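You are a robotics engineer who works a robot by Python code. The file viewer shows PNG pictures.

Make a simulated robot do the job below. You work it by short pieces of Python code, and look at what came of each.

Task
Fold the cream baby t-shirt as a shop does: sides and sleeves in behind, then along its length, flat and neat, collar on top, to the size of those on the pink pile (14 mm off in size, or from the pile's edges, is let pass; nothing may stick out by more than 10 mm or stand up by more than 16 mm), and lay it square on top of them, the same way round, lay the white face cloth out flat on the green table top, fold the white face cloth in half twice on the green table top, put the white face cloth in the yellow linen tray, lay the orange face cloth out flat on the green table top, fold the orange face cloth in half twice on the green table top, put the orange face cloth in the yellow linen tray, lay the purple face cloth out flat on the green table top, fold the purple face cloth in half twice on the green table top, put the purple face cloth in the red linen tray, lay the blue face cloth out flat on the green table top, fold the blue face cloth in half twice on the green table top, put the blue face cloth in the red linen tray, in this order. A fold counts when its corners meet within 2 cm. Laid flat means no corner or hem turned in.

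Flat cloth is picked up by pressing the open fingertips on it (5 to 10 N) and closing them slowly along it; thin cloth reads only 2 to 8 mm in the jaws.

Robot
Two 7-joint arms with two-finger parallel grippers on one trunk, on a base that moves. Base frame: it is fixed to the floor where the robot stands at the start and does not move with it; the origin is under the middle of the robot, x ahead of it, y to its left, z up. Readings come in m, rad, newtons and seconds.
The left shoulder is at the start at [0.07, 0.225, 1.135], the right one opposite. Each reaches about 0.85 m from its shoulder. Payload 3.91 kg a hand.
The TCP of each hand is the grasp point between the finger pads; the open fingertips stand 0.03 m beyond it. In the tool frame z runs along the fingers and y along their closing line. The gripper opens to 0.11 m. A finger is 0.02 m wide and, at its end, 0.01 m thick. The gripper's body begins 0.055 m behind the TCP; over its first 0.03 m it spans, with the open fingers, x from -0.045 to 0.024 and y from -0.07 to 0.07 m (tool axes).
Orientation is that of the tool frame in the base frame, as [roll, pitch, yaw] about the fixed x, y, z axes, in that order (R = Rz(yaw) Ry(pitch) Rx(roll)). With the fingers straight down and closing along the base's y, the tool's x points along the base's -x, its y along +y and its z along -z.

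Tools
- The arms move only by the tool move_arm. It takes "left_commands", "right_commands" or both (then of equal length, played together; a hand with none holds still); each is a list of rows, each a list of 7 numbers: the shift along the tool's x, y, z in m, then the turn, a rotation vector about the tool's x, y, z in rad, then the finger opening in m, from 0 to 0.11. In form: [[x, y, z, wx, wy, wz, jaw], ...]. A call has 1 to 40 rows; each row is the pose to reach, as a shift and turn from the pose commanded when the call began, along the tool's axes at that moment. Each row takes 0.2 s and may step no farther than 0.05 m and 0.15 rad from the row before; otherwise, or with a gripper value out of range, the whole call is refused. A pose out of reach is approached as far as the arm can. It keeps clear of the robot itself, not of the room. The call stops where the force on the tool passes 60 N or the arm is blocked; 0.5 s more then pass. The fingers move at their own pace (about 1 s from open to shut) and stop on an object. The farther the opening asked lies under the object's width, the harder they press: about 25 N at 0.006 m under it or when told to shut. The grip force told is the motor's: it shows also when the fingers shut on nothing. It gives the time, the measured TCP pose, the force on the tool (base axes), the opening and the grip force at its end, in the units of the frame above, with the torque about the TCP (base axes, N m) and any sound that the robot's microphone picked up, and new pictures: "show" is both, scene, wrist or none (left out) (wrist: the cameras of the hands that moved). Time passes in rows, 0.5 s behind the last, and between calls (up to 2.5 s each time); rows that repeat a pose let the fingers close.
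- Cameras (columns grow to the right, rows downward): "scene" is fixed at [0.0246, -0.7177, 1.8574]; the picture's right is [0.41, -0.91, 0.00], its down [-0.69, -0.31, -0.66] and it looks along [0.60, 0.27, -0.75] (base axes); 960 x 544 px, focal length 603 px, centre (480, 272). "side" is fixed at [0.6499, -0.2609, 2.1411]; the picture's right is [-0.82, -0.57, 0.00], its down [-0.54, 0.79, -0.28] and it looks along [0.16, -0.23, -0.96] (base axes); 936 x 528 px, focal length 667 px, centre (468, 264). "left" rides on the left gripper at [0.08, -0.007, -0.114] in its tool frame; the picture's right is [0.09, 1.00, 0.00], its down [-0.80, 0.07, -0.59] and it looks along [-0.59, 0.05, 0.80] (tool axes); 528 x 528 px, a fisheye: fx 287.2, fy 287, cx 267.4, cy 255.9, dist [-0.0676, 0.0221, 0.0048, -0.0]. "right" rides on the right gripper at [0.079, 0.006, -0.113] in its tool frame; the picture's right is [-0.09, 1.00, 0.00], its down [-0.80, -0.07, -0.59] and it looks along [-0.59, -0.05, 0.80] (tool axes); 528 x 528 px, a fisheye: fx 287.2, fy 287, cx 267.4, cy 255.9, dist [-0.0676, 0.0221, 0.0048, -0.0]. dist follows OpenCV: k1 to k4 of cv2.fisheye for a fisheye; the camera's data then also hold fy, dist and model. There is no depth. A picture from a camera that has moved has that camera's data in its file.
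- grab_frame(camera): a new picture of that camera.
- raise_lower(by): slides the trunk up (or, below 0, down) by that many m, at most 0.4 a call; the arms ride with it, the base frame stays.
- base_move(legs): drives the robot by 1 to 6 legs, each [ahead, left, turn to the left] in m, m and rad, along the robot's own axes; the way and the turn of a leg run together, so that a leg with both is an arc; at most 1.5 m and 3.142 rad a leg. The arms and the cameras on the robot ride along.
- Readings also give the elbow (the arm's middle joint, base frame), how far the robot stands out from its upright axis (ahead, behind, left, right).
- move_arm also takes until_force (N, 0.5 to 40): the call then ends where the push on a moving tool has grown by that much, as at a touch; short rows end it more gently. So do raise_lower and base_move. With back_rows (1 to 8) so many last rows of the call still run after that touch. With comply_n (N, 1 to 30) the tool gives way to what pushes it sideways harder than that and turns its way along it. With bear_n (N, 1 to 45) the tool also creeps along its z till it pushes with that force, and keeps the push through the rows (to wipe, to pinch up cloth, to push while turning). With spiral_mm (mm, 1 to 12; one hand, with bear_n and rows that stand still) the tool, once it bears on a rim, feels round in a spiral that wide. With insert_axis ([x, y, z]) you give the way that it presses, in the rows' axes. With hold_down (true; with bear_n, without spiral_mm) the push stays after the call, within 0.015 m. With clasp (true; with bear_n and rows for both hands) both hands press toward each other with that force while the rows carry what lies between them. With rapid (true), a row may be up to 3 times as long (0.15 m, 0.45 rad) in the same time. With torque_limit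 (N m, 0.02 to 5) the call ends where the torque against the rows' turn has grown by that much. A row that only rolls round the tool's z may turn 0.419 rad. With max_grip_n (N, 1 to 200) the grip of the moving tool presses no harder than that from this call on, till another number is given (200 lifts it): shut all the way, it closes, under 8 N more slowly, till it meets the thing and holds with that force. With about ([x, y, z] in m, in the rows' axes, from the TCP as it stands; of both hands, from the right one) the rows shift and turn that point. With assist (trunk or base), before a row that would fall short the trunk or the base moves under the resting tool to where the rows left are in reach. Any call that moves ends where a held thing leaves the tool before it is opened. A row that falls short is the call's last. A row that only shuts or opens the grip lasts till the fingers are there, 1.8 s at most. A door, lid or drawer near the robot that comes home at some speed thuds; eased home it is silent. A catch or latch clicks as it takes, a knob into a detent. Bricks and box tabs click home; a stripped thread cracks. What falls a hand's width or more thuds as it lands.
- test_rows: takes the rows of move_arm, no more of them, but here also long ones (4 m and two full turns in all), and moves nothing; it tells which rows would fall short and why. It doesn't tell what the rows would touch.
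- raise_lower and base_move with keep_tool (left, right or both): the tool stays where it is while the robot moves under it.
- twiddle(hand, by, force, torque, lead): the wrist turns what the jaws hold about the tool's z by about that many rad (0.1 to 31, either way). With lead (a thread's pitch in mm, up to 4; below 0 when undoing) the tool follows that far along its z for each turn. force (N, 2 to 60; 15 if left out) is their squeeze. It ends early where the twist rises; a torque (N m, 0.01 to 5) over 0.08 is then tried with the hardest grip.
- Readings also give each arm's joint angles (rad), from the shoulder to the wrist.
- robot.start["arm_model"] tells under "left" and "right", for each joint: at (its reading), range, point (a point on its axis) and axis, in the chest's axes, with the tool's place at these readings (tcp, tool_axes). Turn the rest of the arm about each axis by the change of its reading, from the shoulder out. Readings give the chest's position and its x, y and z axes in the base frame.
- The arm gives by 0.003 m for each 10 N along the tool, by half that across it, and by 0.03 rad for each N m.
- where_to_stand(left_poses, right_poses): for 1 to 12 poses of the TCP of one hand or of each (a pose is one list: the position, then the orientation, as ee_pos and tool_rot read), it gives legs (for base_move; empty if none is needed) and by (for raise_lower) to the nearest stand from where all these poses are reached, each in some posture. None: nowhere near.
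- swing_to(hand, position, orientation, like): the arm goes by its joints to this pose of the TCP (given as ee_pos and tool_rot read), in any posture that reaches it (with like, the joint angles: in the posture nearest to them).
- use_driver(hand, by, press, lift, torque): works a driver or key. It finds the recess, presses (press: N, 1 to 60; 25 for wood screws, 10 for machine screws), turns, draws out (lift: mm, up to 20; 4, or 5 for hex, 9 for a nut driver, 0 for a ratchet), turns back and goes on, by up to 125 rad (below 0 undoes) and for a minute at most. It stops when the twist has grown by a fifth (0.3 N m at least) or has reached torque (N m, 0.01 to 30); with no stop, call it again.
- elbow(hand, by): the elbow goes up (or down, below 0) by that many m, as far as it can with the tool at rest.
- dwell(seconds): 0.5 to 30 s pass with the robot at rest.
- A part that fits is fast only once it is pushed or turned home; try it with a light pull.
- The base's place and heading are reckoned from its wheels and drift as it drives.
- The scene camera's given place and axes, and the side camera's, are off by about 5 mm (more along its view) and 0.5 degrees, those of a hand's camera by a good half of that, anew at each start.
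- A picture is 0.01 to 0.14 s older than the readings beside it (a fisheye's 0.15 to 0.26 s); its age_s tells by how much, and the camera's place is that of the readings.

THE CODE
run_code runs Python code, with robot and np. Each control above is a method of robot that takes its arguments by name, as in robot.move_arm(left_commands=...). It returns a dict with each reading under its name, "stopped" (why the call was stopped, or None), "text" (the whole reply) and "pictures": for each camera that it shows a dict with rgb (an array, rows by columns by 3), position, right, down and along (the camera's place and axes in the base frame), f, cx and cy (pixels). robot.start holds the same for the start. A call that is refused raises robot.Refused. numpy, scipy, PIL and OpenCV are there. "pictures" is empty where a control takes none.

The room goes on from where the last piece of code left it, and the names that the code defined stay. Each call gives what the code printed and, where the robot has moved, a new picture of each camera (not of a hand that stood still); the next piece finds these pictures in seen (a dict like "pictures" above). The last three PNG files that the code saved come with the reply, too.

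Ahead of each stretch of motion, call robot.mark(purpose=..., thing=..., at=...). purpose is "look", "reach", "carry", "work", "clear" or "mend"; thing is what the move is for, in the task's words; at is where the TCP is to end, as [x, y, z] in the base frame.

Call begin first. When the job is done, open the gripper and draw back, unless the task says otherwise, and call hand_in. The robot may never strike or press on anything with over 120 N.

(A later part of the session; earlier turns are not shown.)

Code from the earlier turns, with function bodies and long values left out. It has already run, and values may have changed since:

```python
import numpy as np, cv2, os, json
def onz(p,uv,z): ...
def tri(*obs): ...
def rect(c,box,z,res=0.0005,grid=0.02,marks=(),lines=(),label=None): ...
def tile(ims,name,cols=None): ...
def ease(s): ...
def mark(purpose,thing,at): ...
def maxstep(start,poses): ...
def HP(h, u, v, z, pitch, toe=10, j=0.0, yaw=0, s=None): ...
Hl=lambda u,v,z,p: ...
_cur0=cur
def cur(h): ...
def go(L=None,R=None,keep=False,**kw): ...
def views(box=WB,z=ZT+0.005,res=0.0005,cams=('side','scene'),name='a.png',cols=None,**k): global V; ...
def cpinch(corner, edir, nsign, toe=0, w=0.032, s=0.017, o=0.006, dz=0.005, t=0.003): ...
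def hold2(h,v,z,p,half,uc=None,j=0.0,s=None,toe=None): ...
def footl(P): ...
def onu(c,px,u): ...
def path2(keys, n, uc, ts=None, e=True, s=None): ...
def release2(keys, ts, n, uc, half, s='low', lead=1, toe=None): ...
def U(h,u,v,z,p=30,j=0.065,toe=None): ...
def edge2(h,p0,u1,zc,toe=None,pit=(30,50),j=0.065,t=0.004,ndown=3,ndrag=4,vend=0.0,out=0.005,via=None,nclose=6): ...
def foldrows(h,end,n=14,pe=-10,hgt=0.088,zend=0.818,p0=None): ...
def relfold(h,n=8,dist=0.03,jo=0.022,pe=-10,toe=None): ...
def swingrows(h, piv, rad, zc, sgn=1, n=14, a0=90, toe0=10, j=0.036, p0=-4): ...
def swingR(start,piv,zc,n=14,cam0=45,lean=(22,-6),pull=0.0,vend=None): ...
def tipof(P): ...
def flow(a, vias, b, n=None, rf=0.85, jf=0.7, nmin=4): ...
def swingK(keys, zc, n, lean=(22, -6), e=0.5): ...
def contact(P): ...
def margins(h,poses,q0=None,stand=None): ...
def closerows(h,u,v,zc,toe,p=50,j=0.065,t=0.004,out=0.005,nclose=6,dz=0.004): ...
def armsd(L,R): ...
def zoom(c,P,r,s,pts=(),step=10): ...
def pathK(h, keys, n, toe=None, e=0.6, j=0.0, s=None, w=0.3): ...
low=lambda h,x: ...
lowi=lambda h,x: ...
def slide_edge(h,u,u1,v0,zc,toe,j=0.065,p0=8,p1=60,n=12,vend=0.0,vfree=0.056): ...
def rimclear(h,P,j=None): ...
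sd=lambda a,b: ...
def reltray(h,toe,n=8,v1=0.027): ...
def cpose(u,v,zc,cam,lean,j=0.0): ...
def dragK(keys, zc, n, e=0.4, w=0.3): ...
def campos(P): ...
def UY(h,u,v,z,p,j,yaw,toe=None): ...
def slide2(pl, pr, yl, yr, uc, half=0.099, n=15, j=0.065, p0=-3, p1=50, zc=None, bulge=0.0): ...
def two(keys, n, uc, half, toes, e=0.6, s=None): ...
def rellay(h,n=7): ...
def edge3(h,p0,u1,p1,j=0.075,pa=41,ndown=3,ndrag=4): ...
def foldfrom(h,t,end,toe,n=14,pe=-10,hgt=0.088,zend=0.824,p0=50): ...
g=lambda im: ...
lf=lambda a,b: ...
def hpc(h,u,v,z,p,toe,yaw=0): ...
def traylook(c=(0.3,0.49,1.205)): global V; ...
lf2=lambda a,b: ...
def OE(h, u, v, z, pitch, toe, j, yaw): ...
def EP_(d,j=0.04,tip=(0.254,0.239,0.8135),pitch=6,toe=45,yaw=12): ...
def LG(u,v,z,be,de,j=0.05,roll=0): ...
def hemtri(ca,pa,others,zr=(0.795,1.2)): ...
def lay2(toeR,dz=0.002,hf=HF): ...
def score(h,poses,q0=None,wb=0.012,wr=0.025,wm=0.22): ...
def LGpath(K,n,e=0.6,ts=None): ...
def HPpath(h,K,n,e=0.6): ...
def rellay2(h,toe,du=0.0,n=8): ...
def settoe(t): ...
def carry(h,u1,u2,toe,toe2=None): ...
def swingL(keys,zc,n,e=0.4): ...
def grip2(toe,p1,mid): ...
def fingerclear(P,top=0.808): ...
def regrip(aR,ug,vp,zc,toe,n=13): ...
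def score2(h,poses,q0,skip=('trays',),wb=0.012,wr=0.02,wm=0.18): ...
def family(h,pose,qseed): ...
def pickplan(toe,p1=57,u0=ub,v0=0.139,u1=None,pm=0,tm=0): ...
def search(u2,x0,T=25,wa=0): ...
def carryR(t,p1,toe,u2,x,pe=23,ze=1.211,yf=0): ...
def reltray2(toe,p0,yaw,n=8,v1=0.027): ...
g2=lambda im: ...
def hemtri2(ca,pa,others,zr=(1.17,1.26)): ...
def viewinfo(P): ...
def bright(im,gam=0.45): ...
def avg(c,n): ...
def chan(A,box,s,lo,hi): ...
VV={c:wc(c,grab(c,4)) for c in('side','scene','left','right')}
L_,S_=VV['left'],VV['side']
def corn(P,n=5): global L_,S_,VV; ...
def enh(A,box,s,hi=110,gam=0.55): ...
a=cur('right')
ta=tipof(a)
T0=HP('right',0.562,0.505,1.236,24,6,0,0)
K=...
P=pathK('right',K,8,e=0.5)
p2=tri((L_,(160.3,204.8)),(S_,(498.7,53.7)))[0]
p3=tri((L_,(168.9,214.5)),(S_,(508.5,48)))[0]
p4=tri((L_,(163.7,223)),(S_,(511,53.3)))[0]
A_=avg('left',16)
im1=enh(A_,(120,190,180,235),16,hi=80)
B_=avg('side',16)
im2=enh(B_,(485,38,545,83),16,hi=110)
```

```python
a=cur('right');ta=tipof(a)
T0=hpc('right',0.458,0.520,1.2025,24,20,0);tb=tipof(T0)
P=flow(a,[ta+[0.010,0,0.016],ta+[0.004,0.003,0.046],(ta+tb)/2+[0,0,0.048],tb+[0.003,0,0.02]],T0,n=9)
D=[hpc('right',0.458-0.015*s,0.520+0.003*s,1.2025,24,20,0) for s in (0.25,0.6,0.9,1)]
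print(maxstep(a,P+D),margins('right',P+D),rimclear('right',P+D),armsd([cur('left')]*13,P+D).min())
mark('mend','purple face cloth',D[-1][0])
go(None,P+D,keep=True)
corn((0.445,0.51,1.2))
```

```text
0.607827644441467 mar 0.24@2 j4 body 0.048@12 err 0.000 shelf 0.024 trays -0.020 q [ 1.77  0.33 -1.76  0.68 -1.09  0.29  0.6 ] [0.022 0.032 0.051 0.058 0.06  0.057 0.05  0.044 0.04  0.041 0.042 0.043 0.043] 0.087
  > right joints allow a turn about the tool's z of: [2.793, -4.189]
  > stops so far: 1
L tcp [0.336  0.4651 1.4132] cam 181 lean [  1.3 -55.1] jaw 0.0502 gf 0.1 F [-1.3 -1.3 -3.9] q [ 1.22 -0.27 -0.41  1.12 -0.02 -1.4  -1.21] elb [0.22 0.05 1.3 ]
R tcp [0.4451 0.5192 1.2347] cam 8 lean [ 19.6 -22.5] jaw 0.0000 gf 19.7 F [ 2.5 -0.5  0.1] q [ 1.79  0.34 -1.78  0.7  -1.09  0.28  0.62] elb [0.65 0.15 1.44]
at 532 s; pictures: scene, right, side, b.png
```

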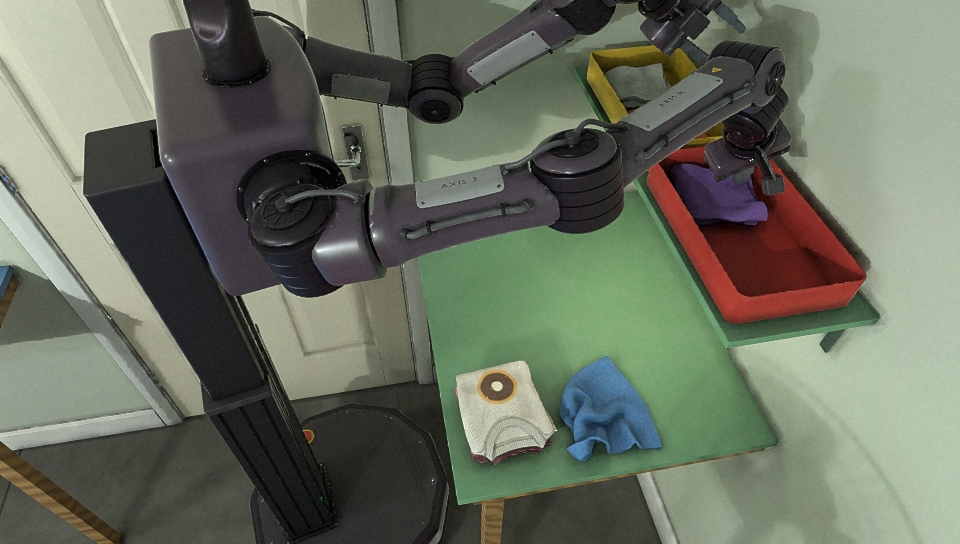

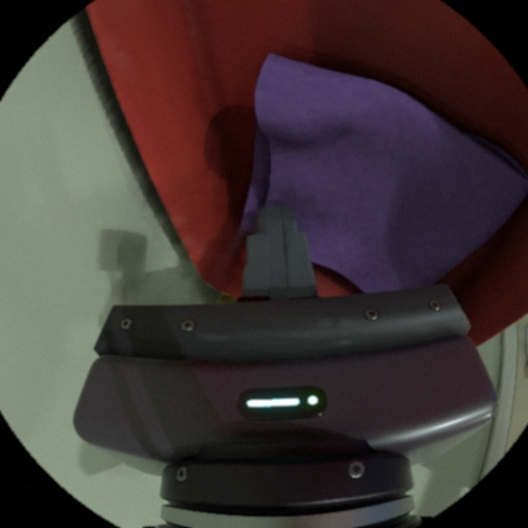

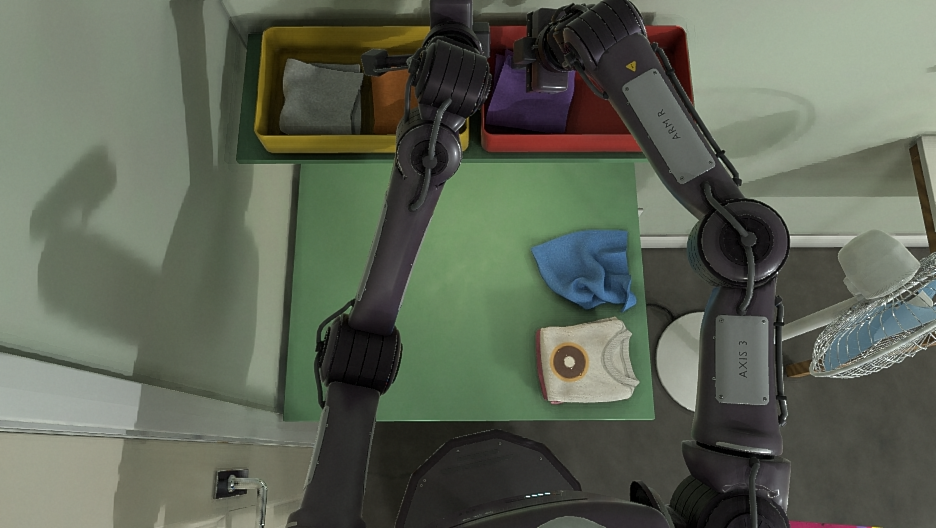

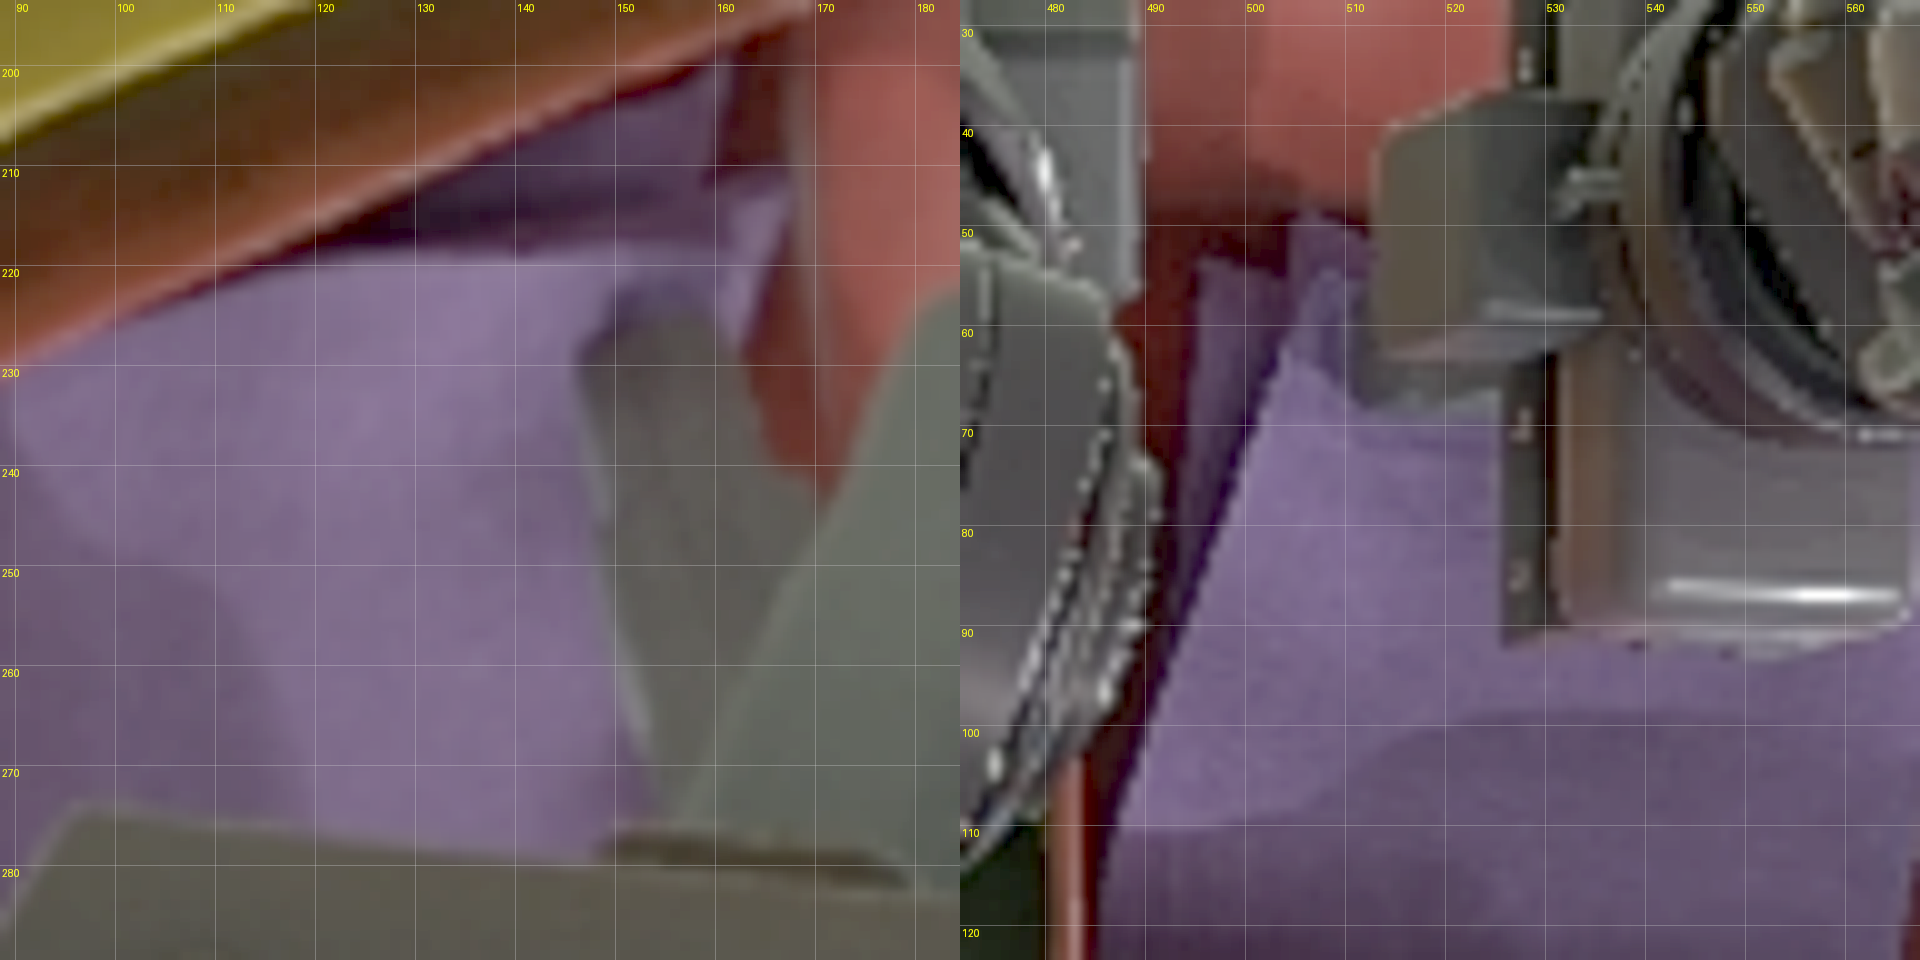

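```python
D=[hpc('right',0.443-0.011*s,0.523-0.009*s,1.2008,24,20,0) for s in (0.2,0.55,0.9,1)]
mark('mend','purple face cloth',D[-1][0])
go(None,D,keep=True)
corn((0.445,0.51,1.2))
```

```text
> right joints allow a turn about the tool's z of: [2.793, -4.189]
  > stops so far: 1
L tcp [0.3358 0.465  1.4132] cam 181 lean [  1.3 -55.1] jaw 0.0502 gf 0.1 F [-1.2 -1.1 -3.7] q [ 1.22 -0.27 -0.41  1.12 -0.02 -1.4  -1.21] elb [0.22 0.05 1.3 ]
R tcp [0.4341 0.5097 1.2325] cam 8 lean [ 19.6 -22.6] jaw 0.0000 gf 19.4 F [1.6 2.4 2.4] q [ 1.78  0.36 -1.75  0.78 -1.09  0.24  0.66] elb [0.66 0.15 1.44]
at 533 s; pictures: scene, right, side, b.png
```

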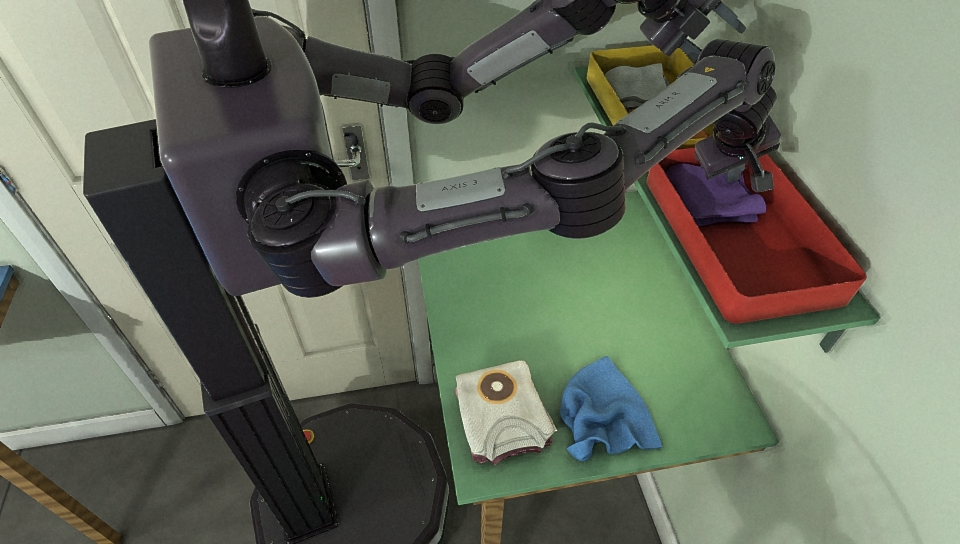

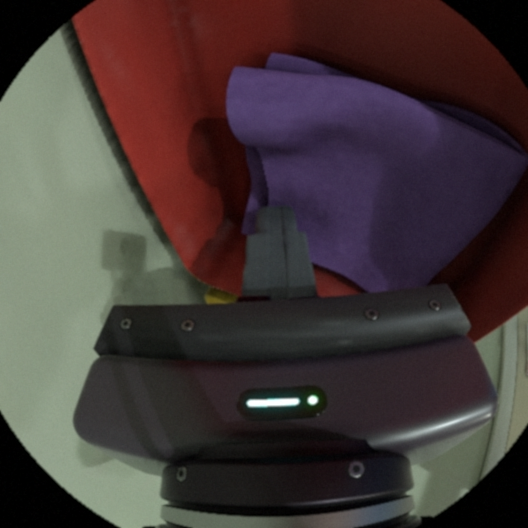

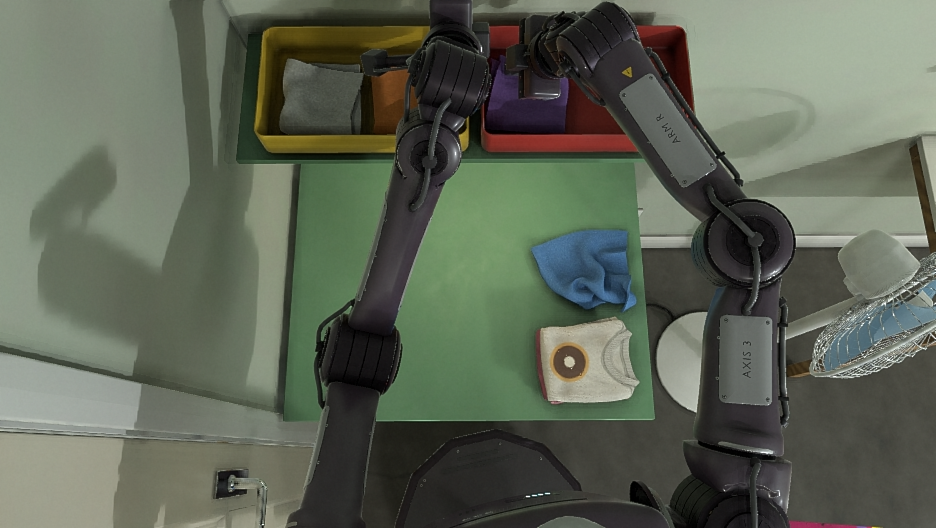

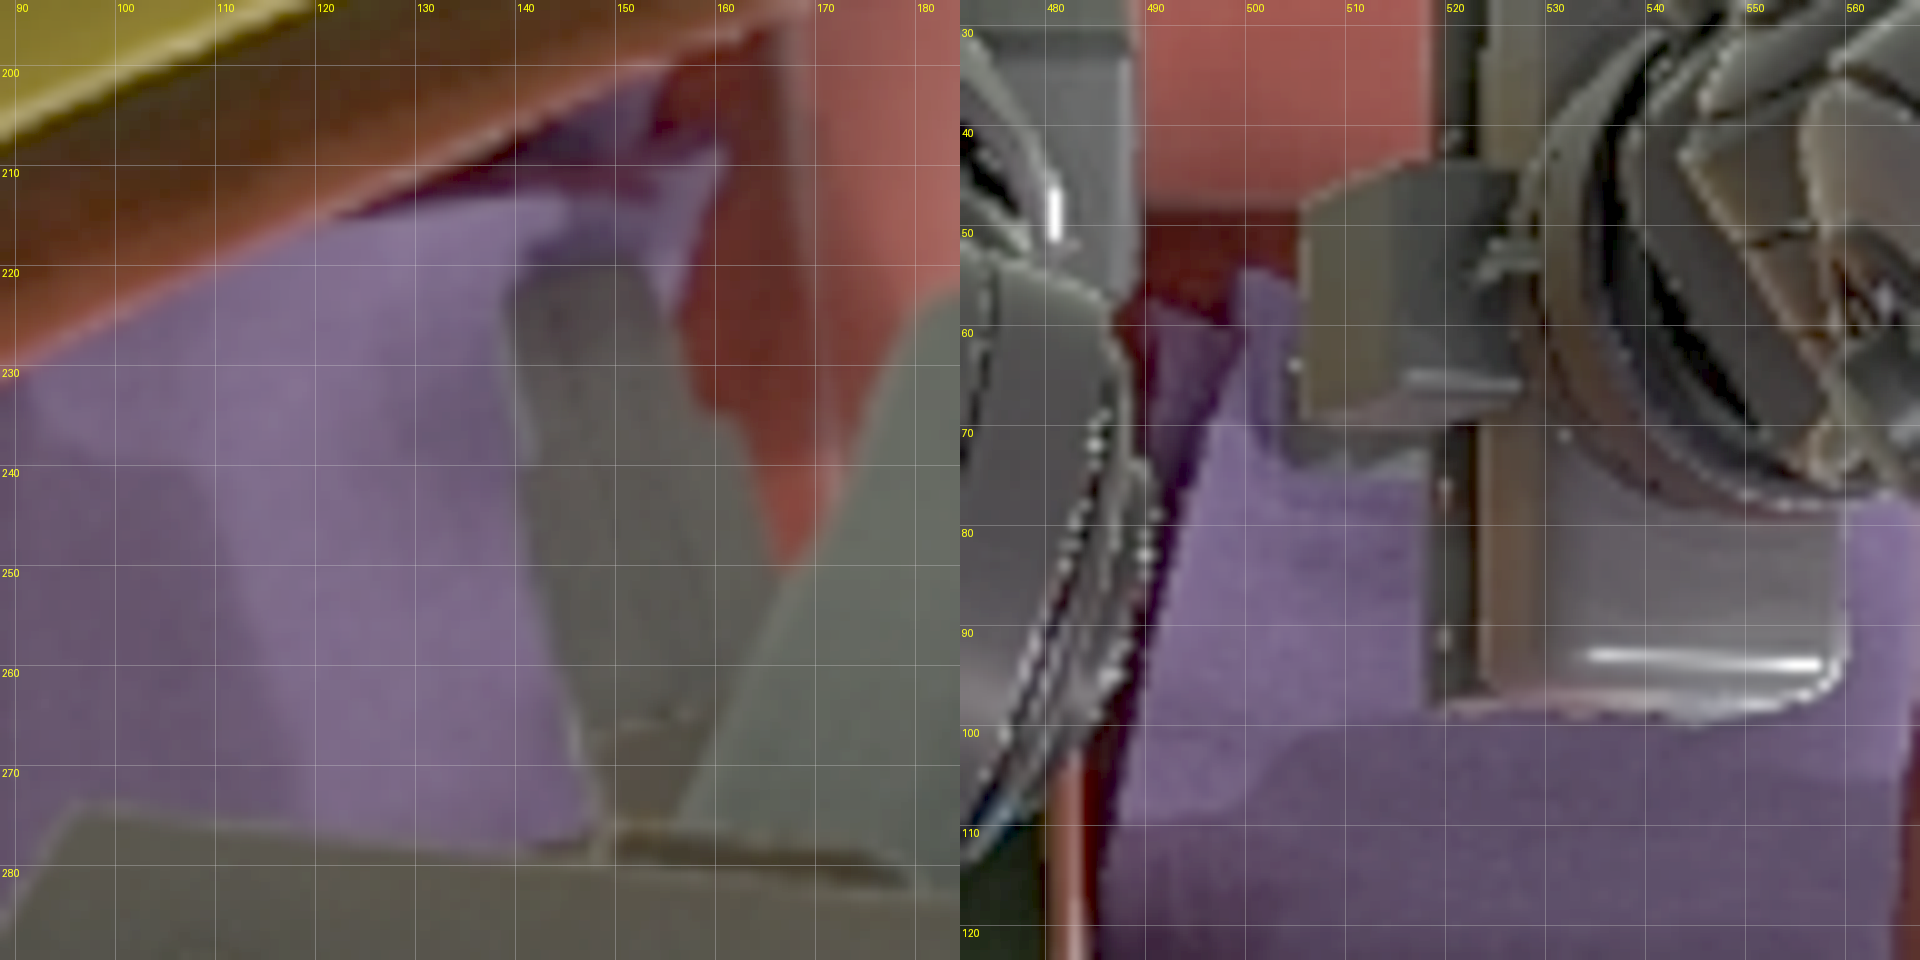

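```python
a=cur('right');ta=tipof(a)
T0=hpc('right',0.494,0.472,1.1912,17,16,0);tb=tipof(T0)
P=flow(a,[ta+[0.001,0,0.018],(ta+tb)/2+[0,0,0.040],tb+[-0.001,0,0.026]],T0,n=10)
print(maxstep(a,P),margins('right',P),rimclear('right',P))
mark('mend','purple face cloth',T0[0])
go(None,P+[T0],keep=True)
corn((0.445,0.51,1.2));print(contact(cur('right')),contact(_cur0('right')))
```

```text
0.4375519629105971 mar 0.22@6 j4 body 0.045@2 err 0.000 shelf 0.013 trays -0.020 q [ 1.81  0.5  -1.76  0.93 -1.22  0.26  0.67] [0.038 0.043 0.048 0.049 0.049 0.042 0.034 0.024 0.014 0.007]
  > right joints allow a turn about the tool's z of: [2.443, -4.189]
  > stops so far: 1
L tcp [0.3355 0.4648 1.4132] cam 181 lean [  1.3 -55.1] jaw 0.0502 gf 0.2 F [-1.5 -1.4 -3.7] q [ 1.22 -0.27 -0.41  1.12 -0.02 -1.4  -1.21] elb [0.22 0.05 1.3 ]
R tcp [0.4929 0.4709 1.2262] cam 5 lean [ 16.  -16.5] jaw 0.0000 gf 19.7 F [-0.8 -0.1 10.3] q [ 1.83  0.51 -1.78  0.96 -1.22  0.26  0.69] elb [0.71 0.14 1.45]
[0.494  0.472  1.1912] [0.4932 0.4726 1.194 ]
at 535 s; pictures: scene, right, side, b.png
```

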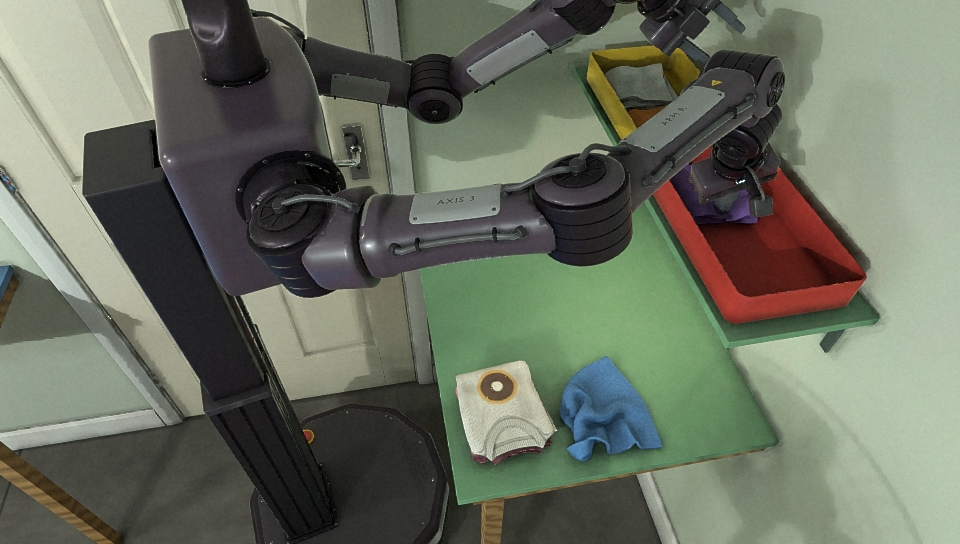

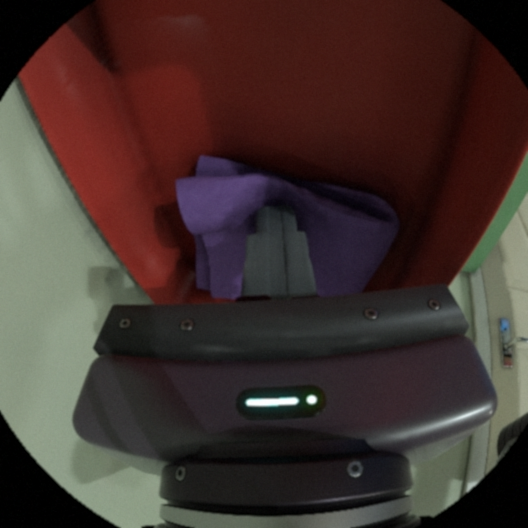

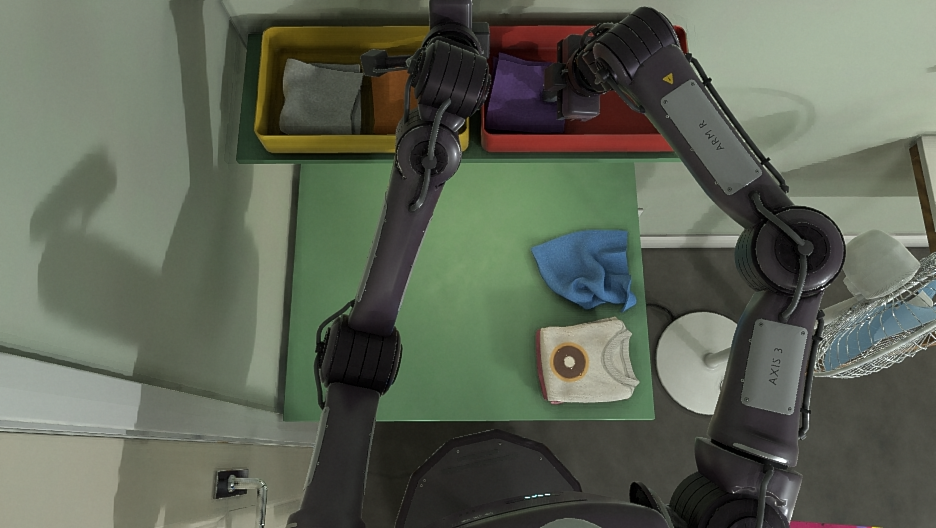

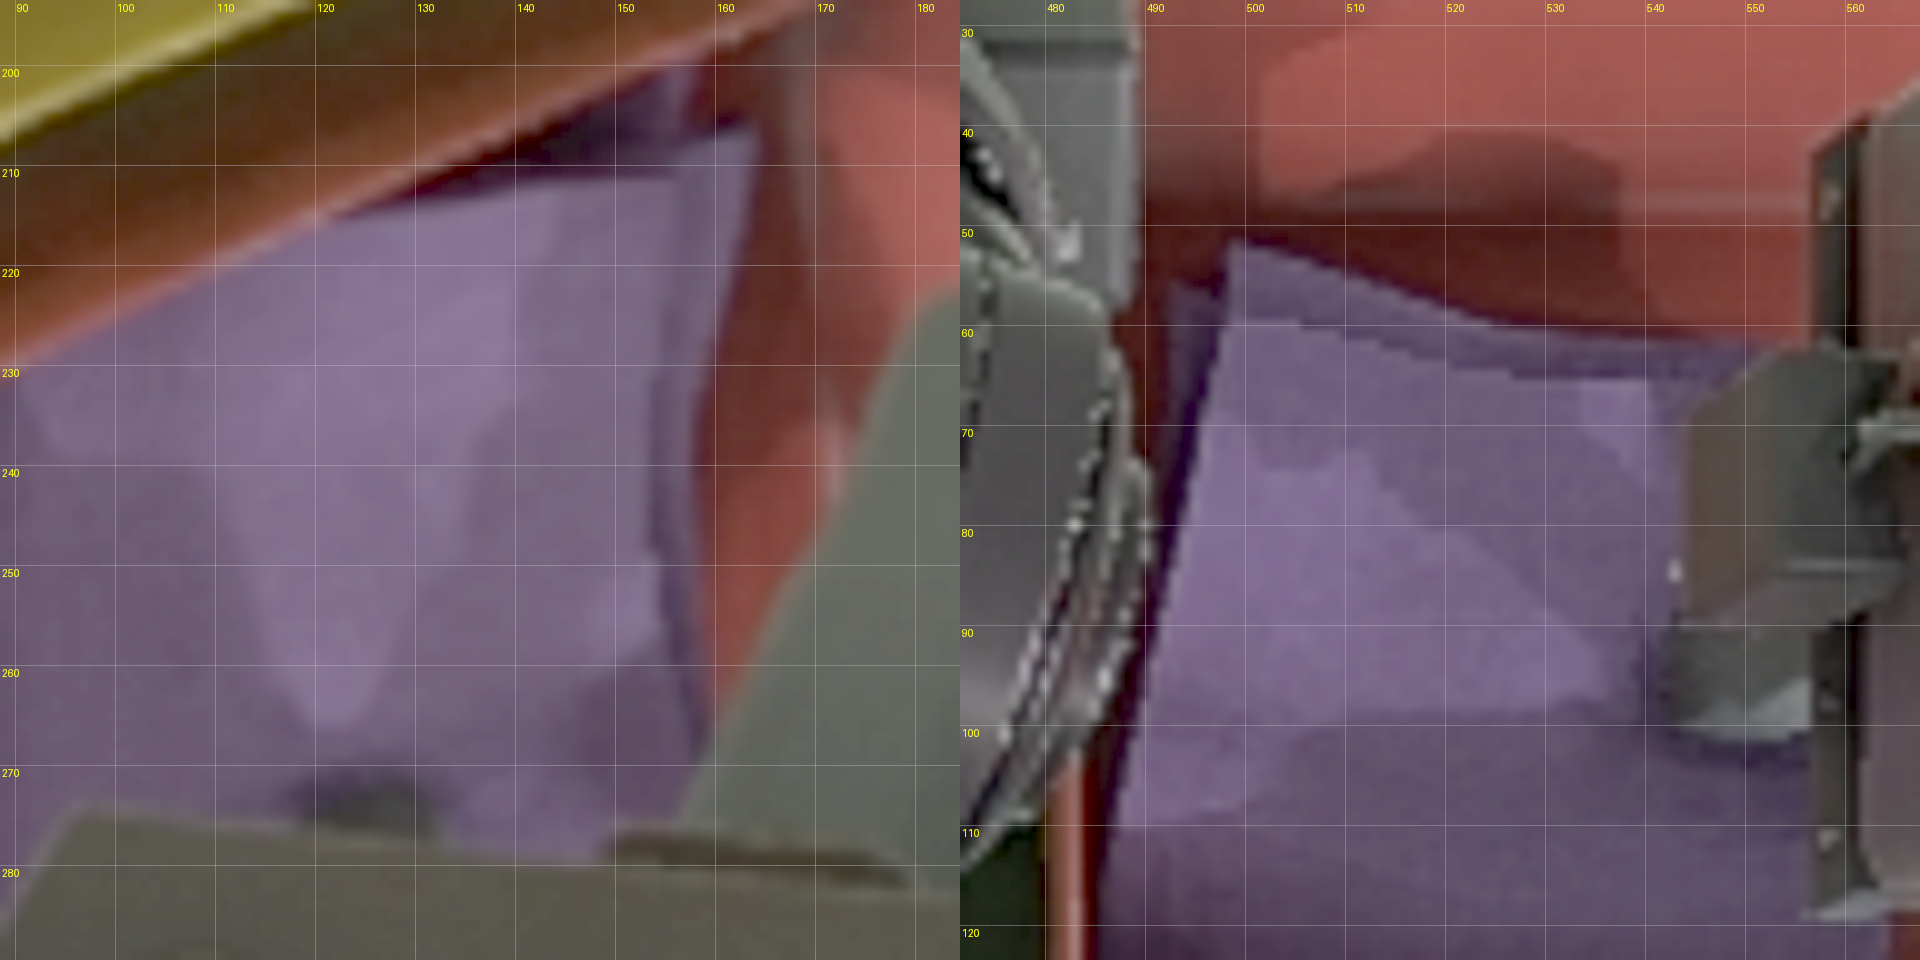

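```python
ss=0.5*ease(np.arange(0,8)/7)+0.5*np.arange(0,8)/7
D=[hpc('right',0.494+0.065*s,0.472,1.1931,17,16,0) for s in ss]
mark('mend','purple face cloth',D[-1][0])
go(None,D,keep=True)
corn((0.48,0.51,1.2));print(contact(cur('right')),contact(_cur0('right')))
A_=avg('left',12);enh(A_,(60,215,180,285),14).save('c.png')
```

```text
> right joints allow a turn about the tool's z of: [2.618, -4.014]
  > stops so far: 1
L tcp [0.3357 0.4652 1.4132] cam 181 lean [  1.3 -55.1] jaw 0.0502 gf 0.1 F [-2.2 -1.1 -4. ] q [ 1.22 -0.27 -0.41  1.12 -0.02 -1.41 -1.21] elb [0.22 0.05 1.3 ]
R tcp [0.5594 0.4704 1.2254] cam 5 lean [ 15.8 -16.4] jaw 0.0000 gf 19.5 F [-2.2 -0.5  2. ] q [ 1.85  0.65 -1.78  1.01 -1.24  0.27  0.59] elb [0.75 0.12 1.44]
[0.559  0.472  1.1931] [0.5597 0.4721 1.1932]
at 538 s; pictures: scene, right, side, b.png, c.png
```

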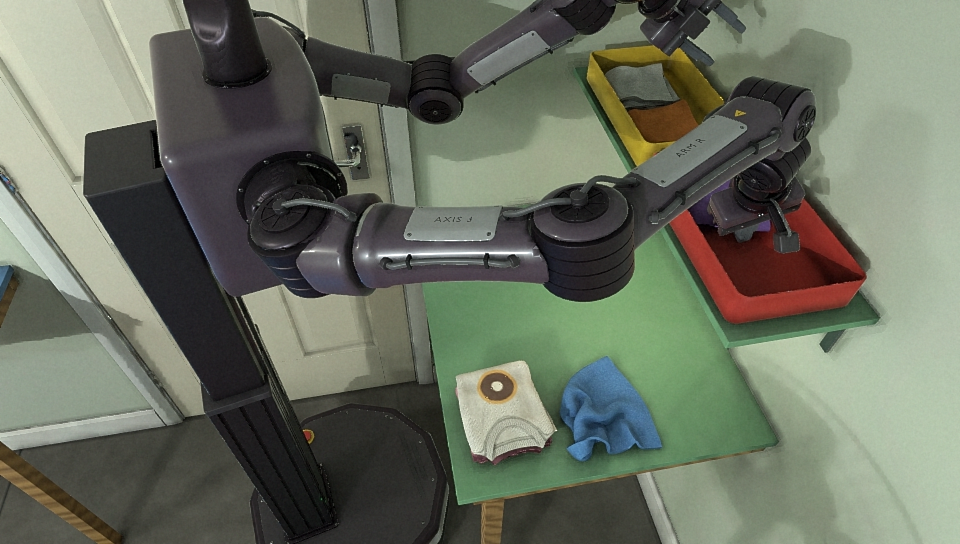

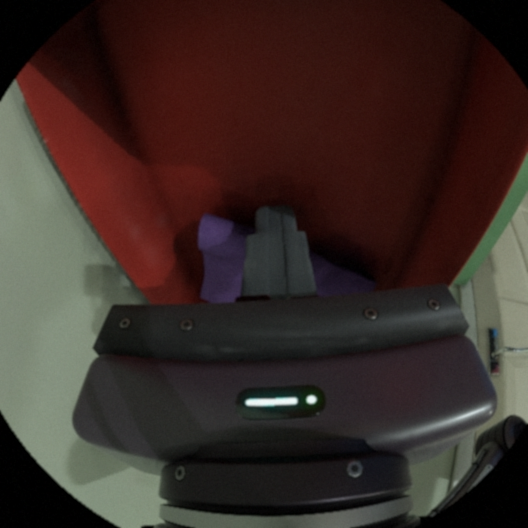

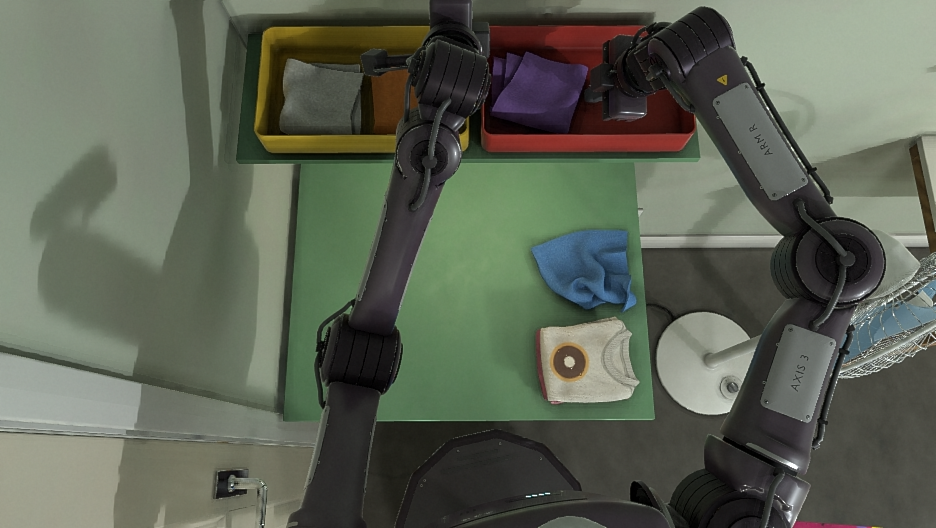

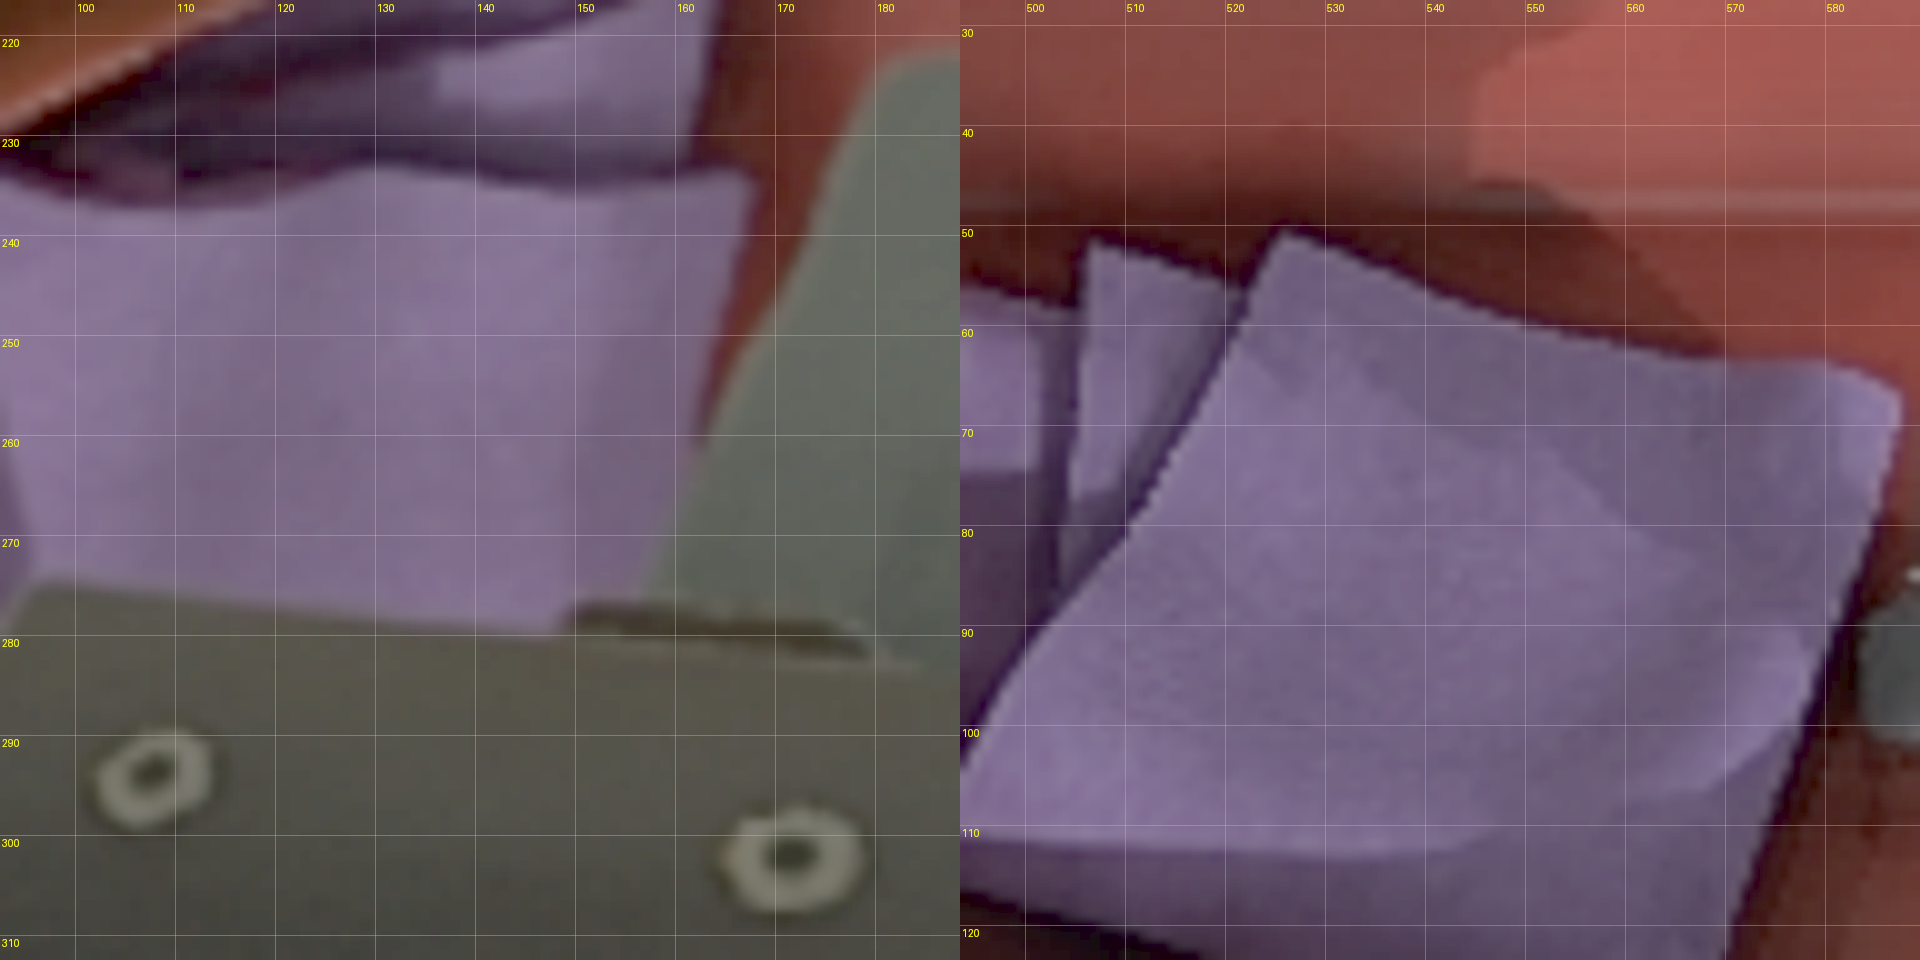

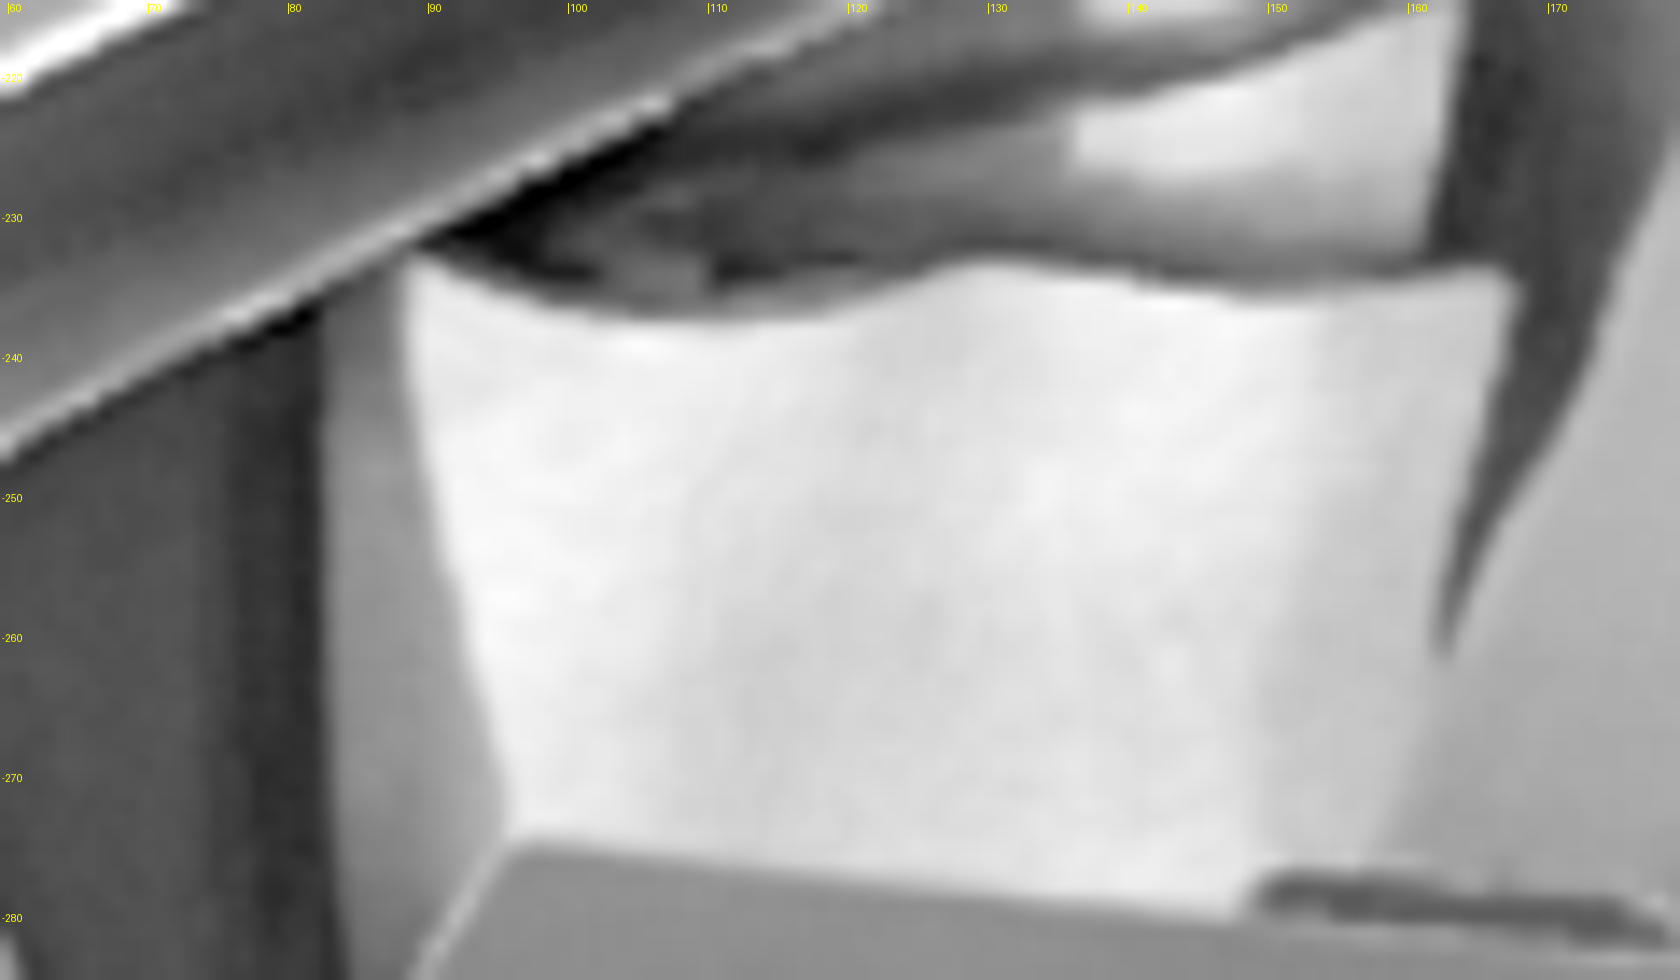

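```python
D=[hpc('right',0.562,0.472,z,17,16,0) for z in (1.189,1.186,1.184,1.182,1.182)]
print(rimclear('right',D))
D=[hpc('right',0.562,0.472+dv,z,17,16,0) for z,dv in ((1.191,0.008),(1.187,0.016),(1.184,0.018),(1.182,0.018),(1.182,0.018))]
print(rimclear('right',D))
mark('mend','purple face cloth',D[-1][0])
go(None,D,keep=True)
print(contact(cur('right')),contact(_cur0('right')))
corn((0.445,0.51,1.2))
```

```text
[0.005 0.002 0.    0.    0.   ]
[0.009 0.015 0.016 0.015 0.015]
  > right joints allow a turn about the tool's z of: [2.618, -4.014]
  > stops so far: 1
L tcp [0.3358 0.4647 1.4136] cam 181 lean [  1.3 -55.1] jaw 0.0502 gf 0.0 F [-1.6 -0.9 -4.2] q [ 1.22 -0.27 -0.41  1.12 -0.02 -1.41 -1.21] elb [0.22 0.05 1.3 ]
R tcp [0.5613 0.4892 1.2162] cam 5 lean [ 15.9 -16.4] jaw 0.0000 gf 19.8 F [0.  0.4 5. ] q [ 1.82  0.58 -1.81  0.87 -1.22  0.32  0.53] elb [0.73 0.13 1.44]
[0.562 0.49  1.182] [0.5616 0.4909 1.184 ]
at 539 s; pictures: scene, right, side, b.png
```

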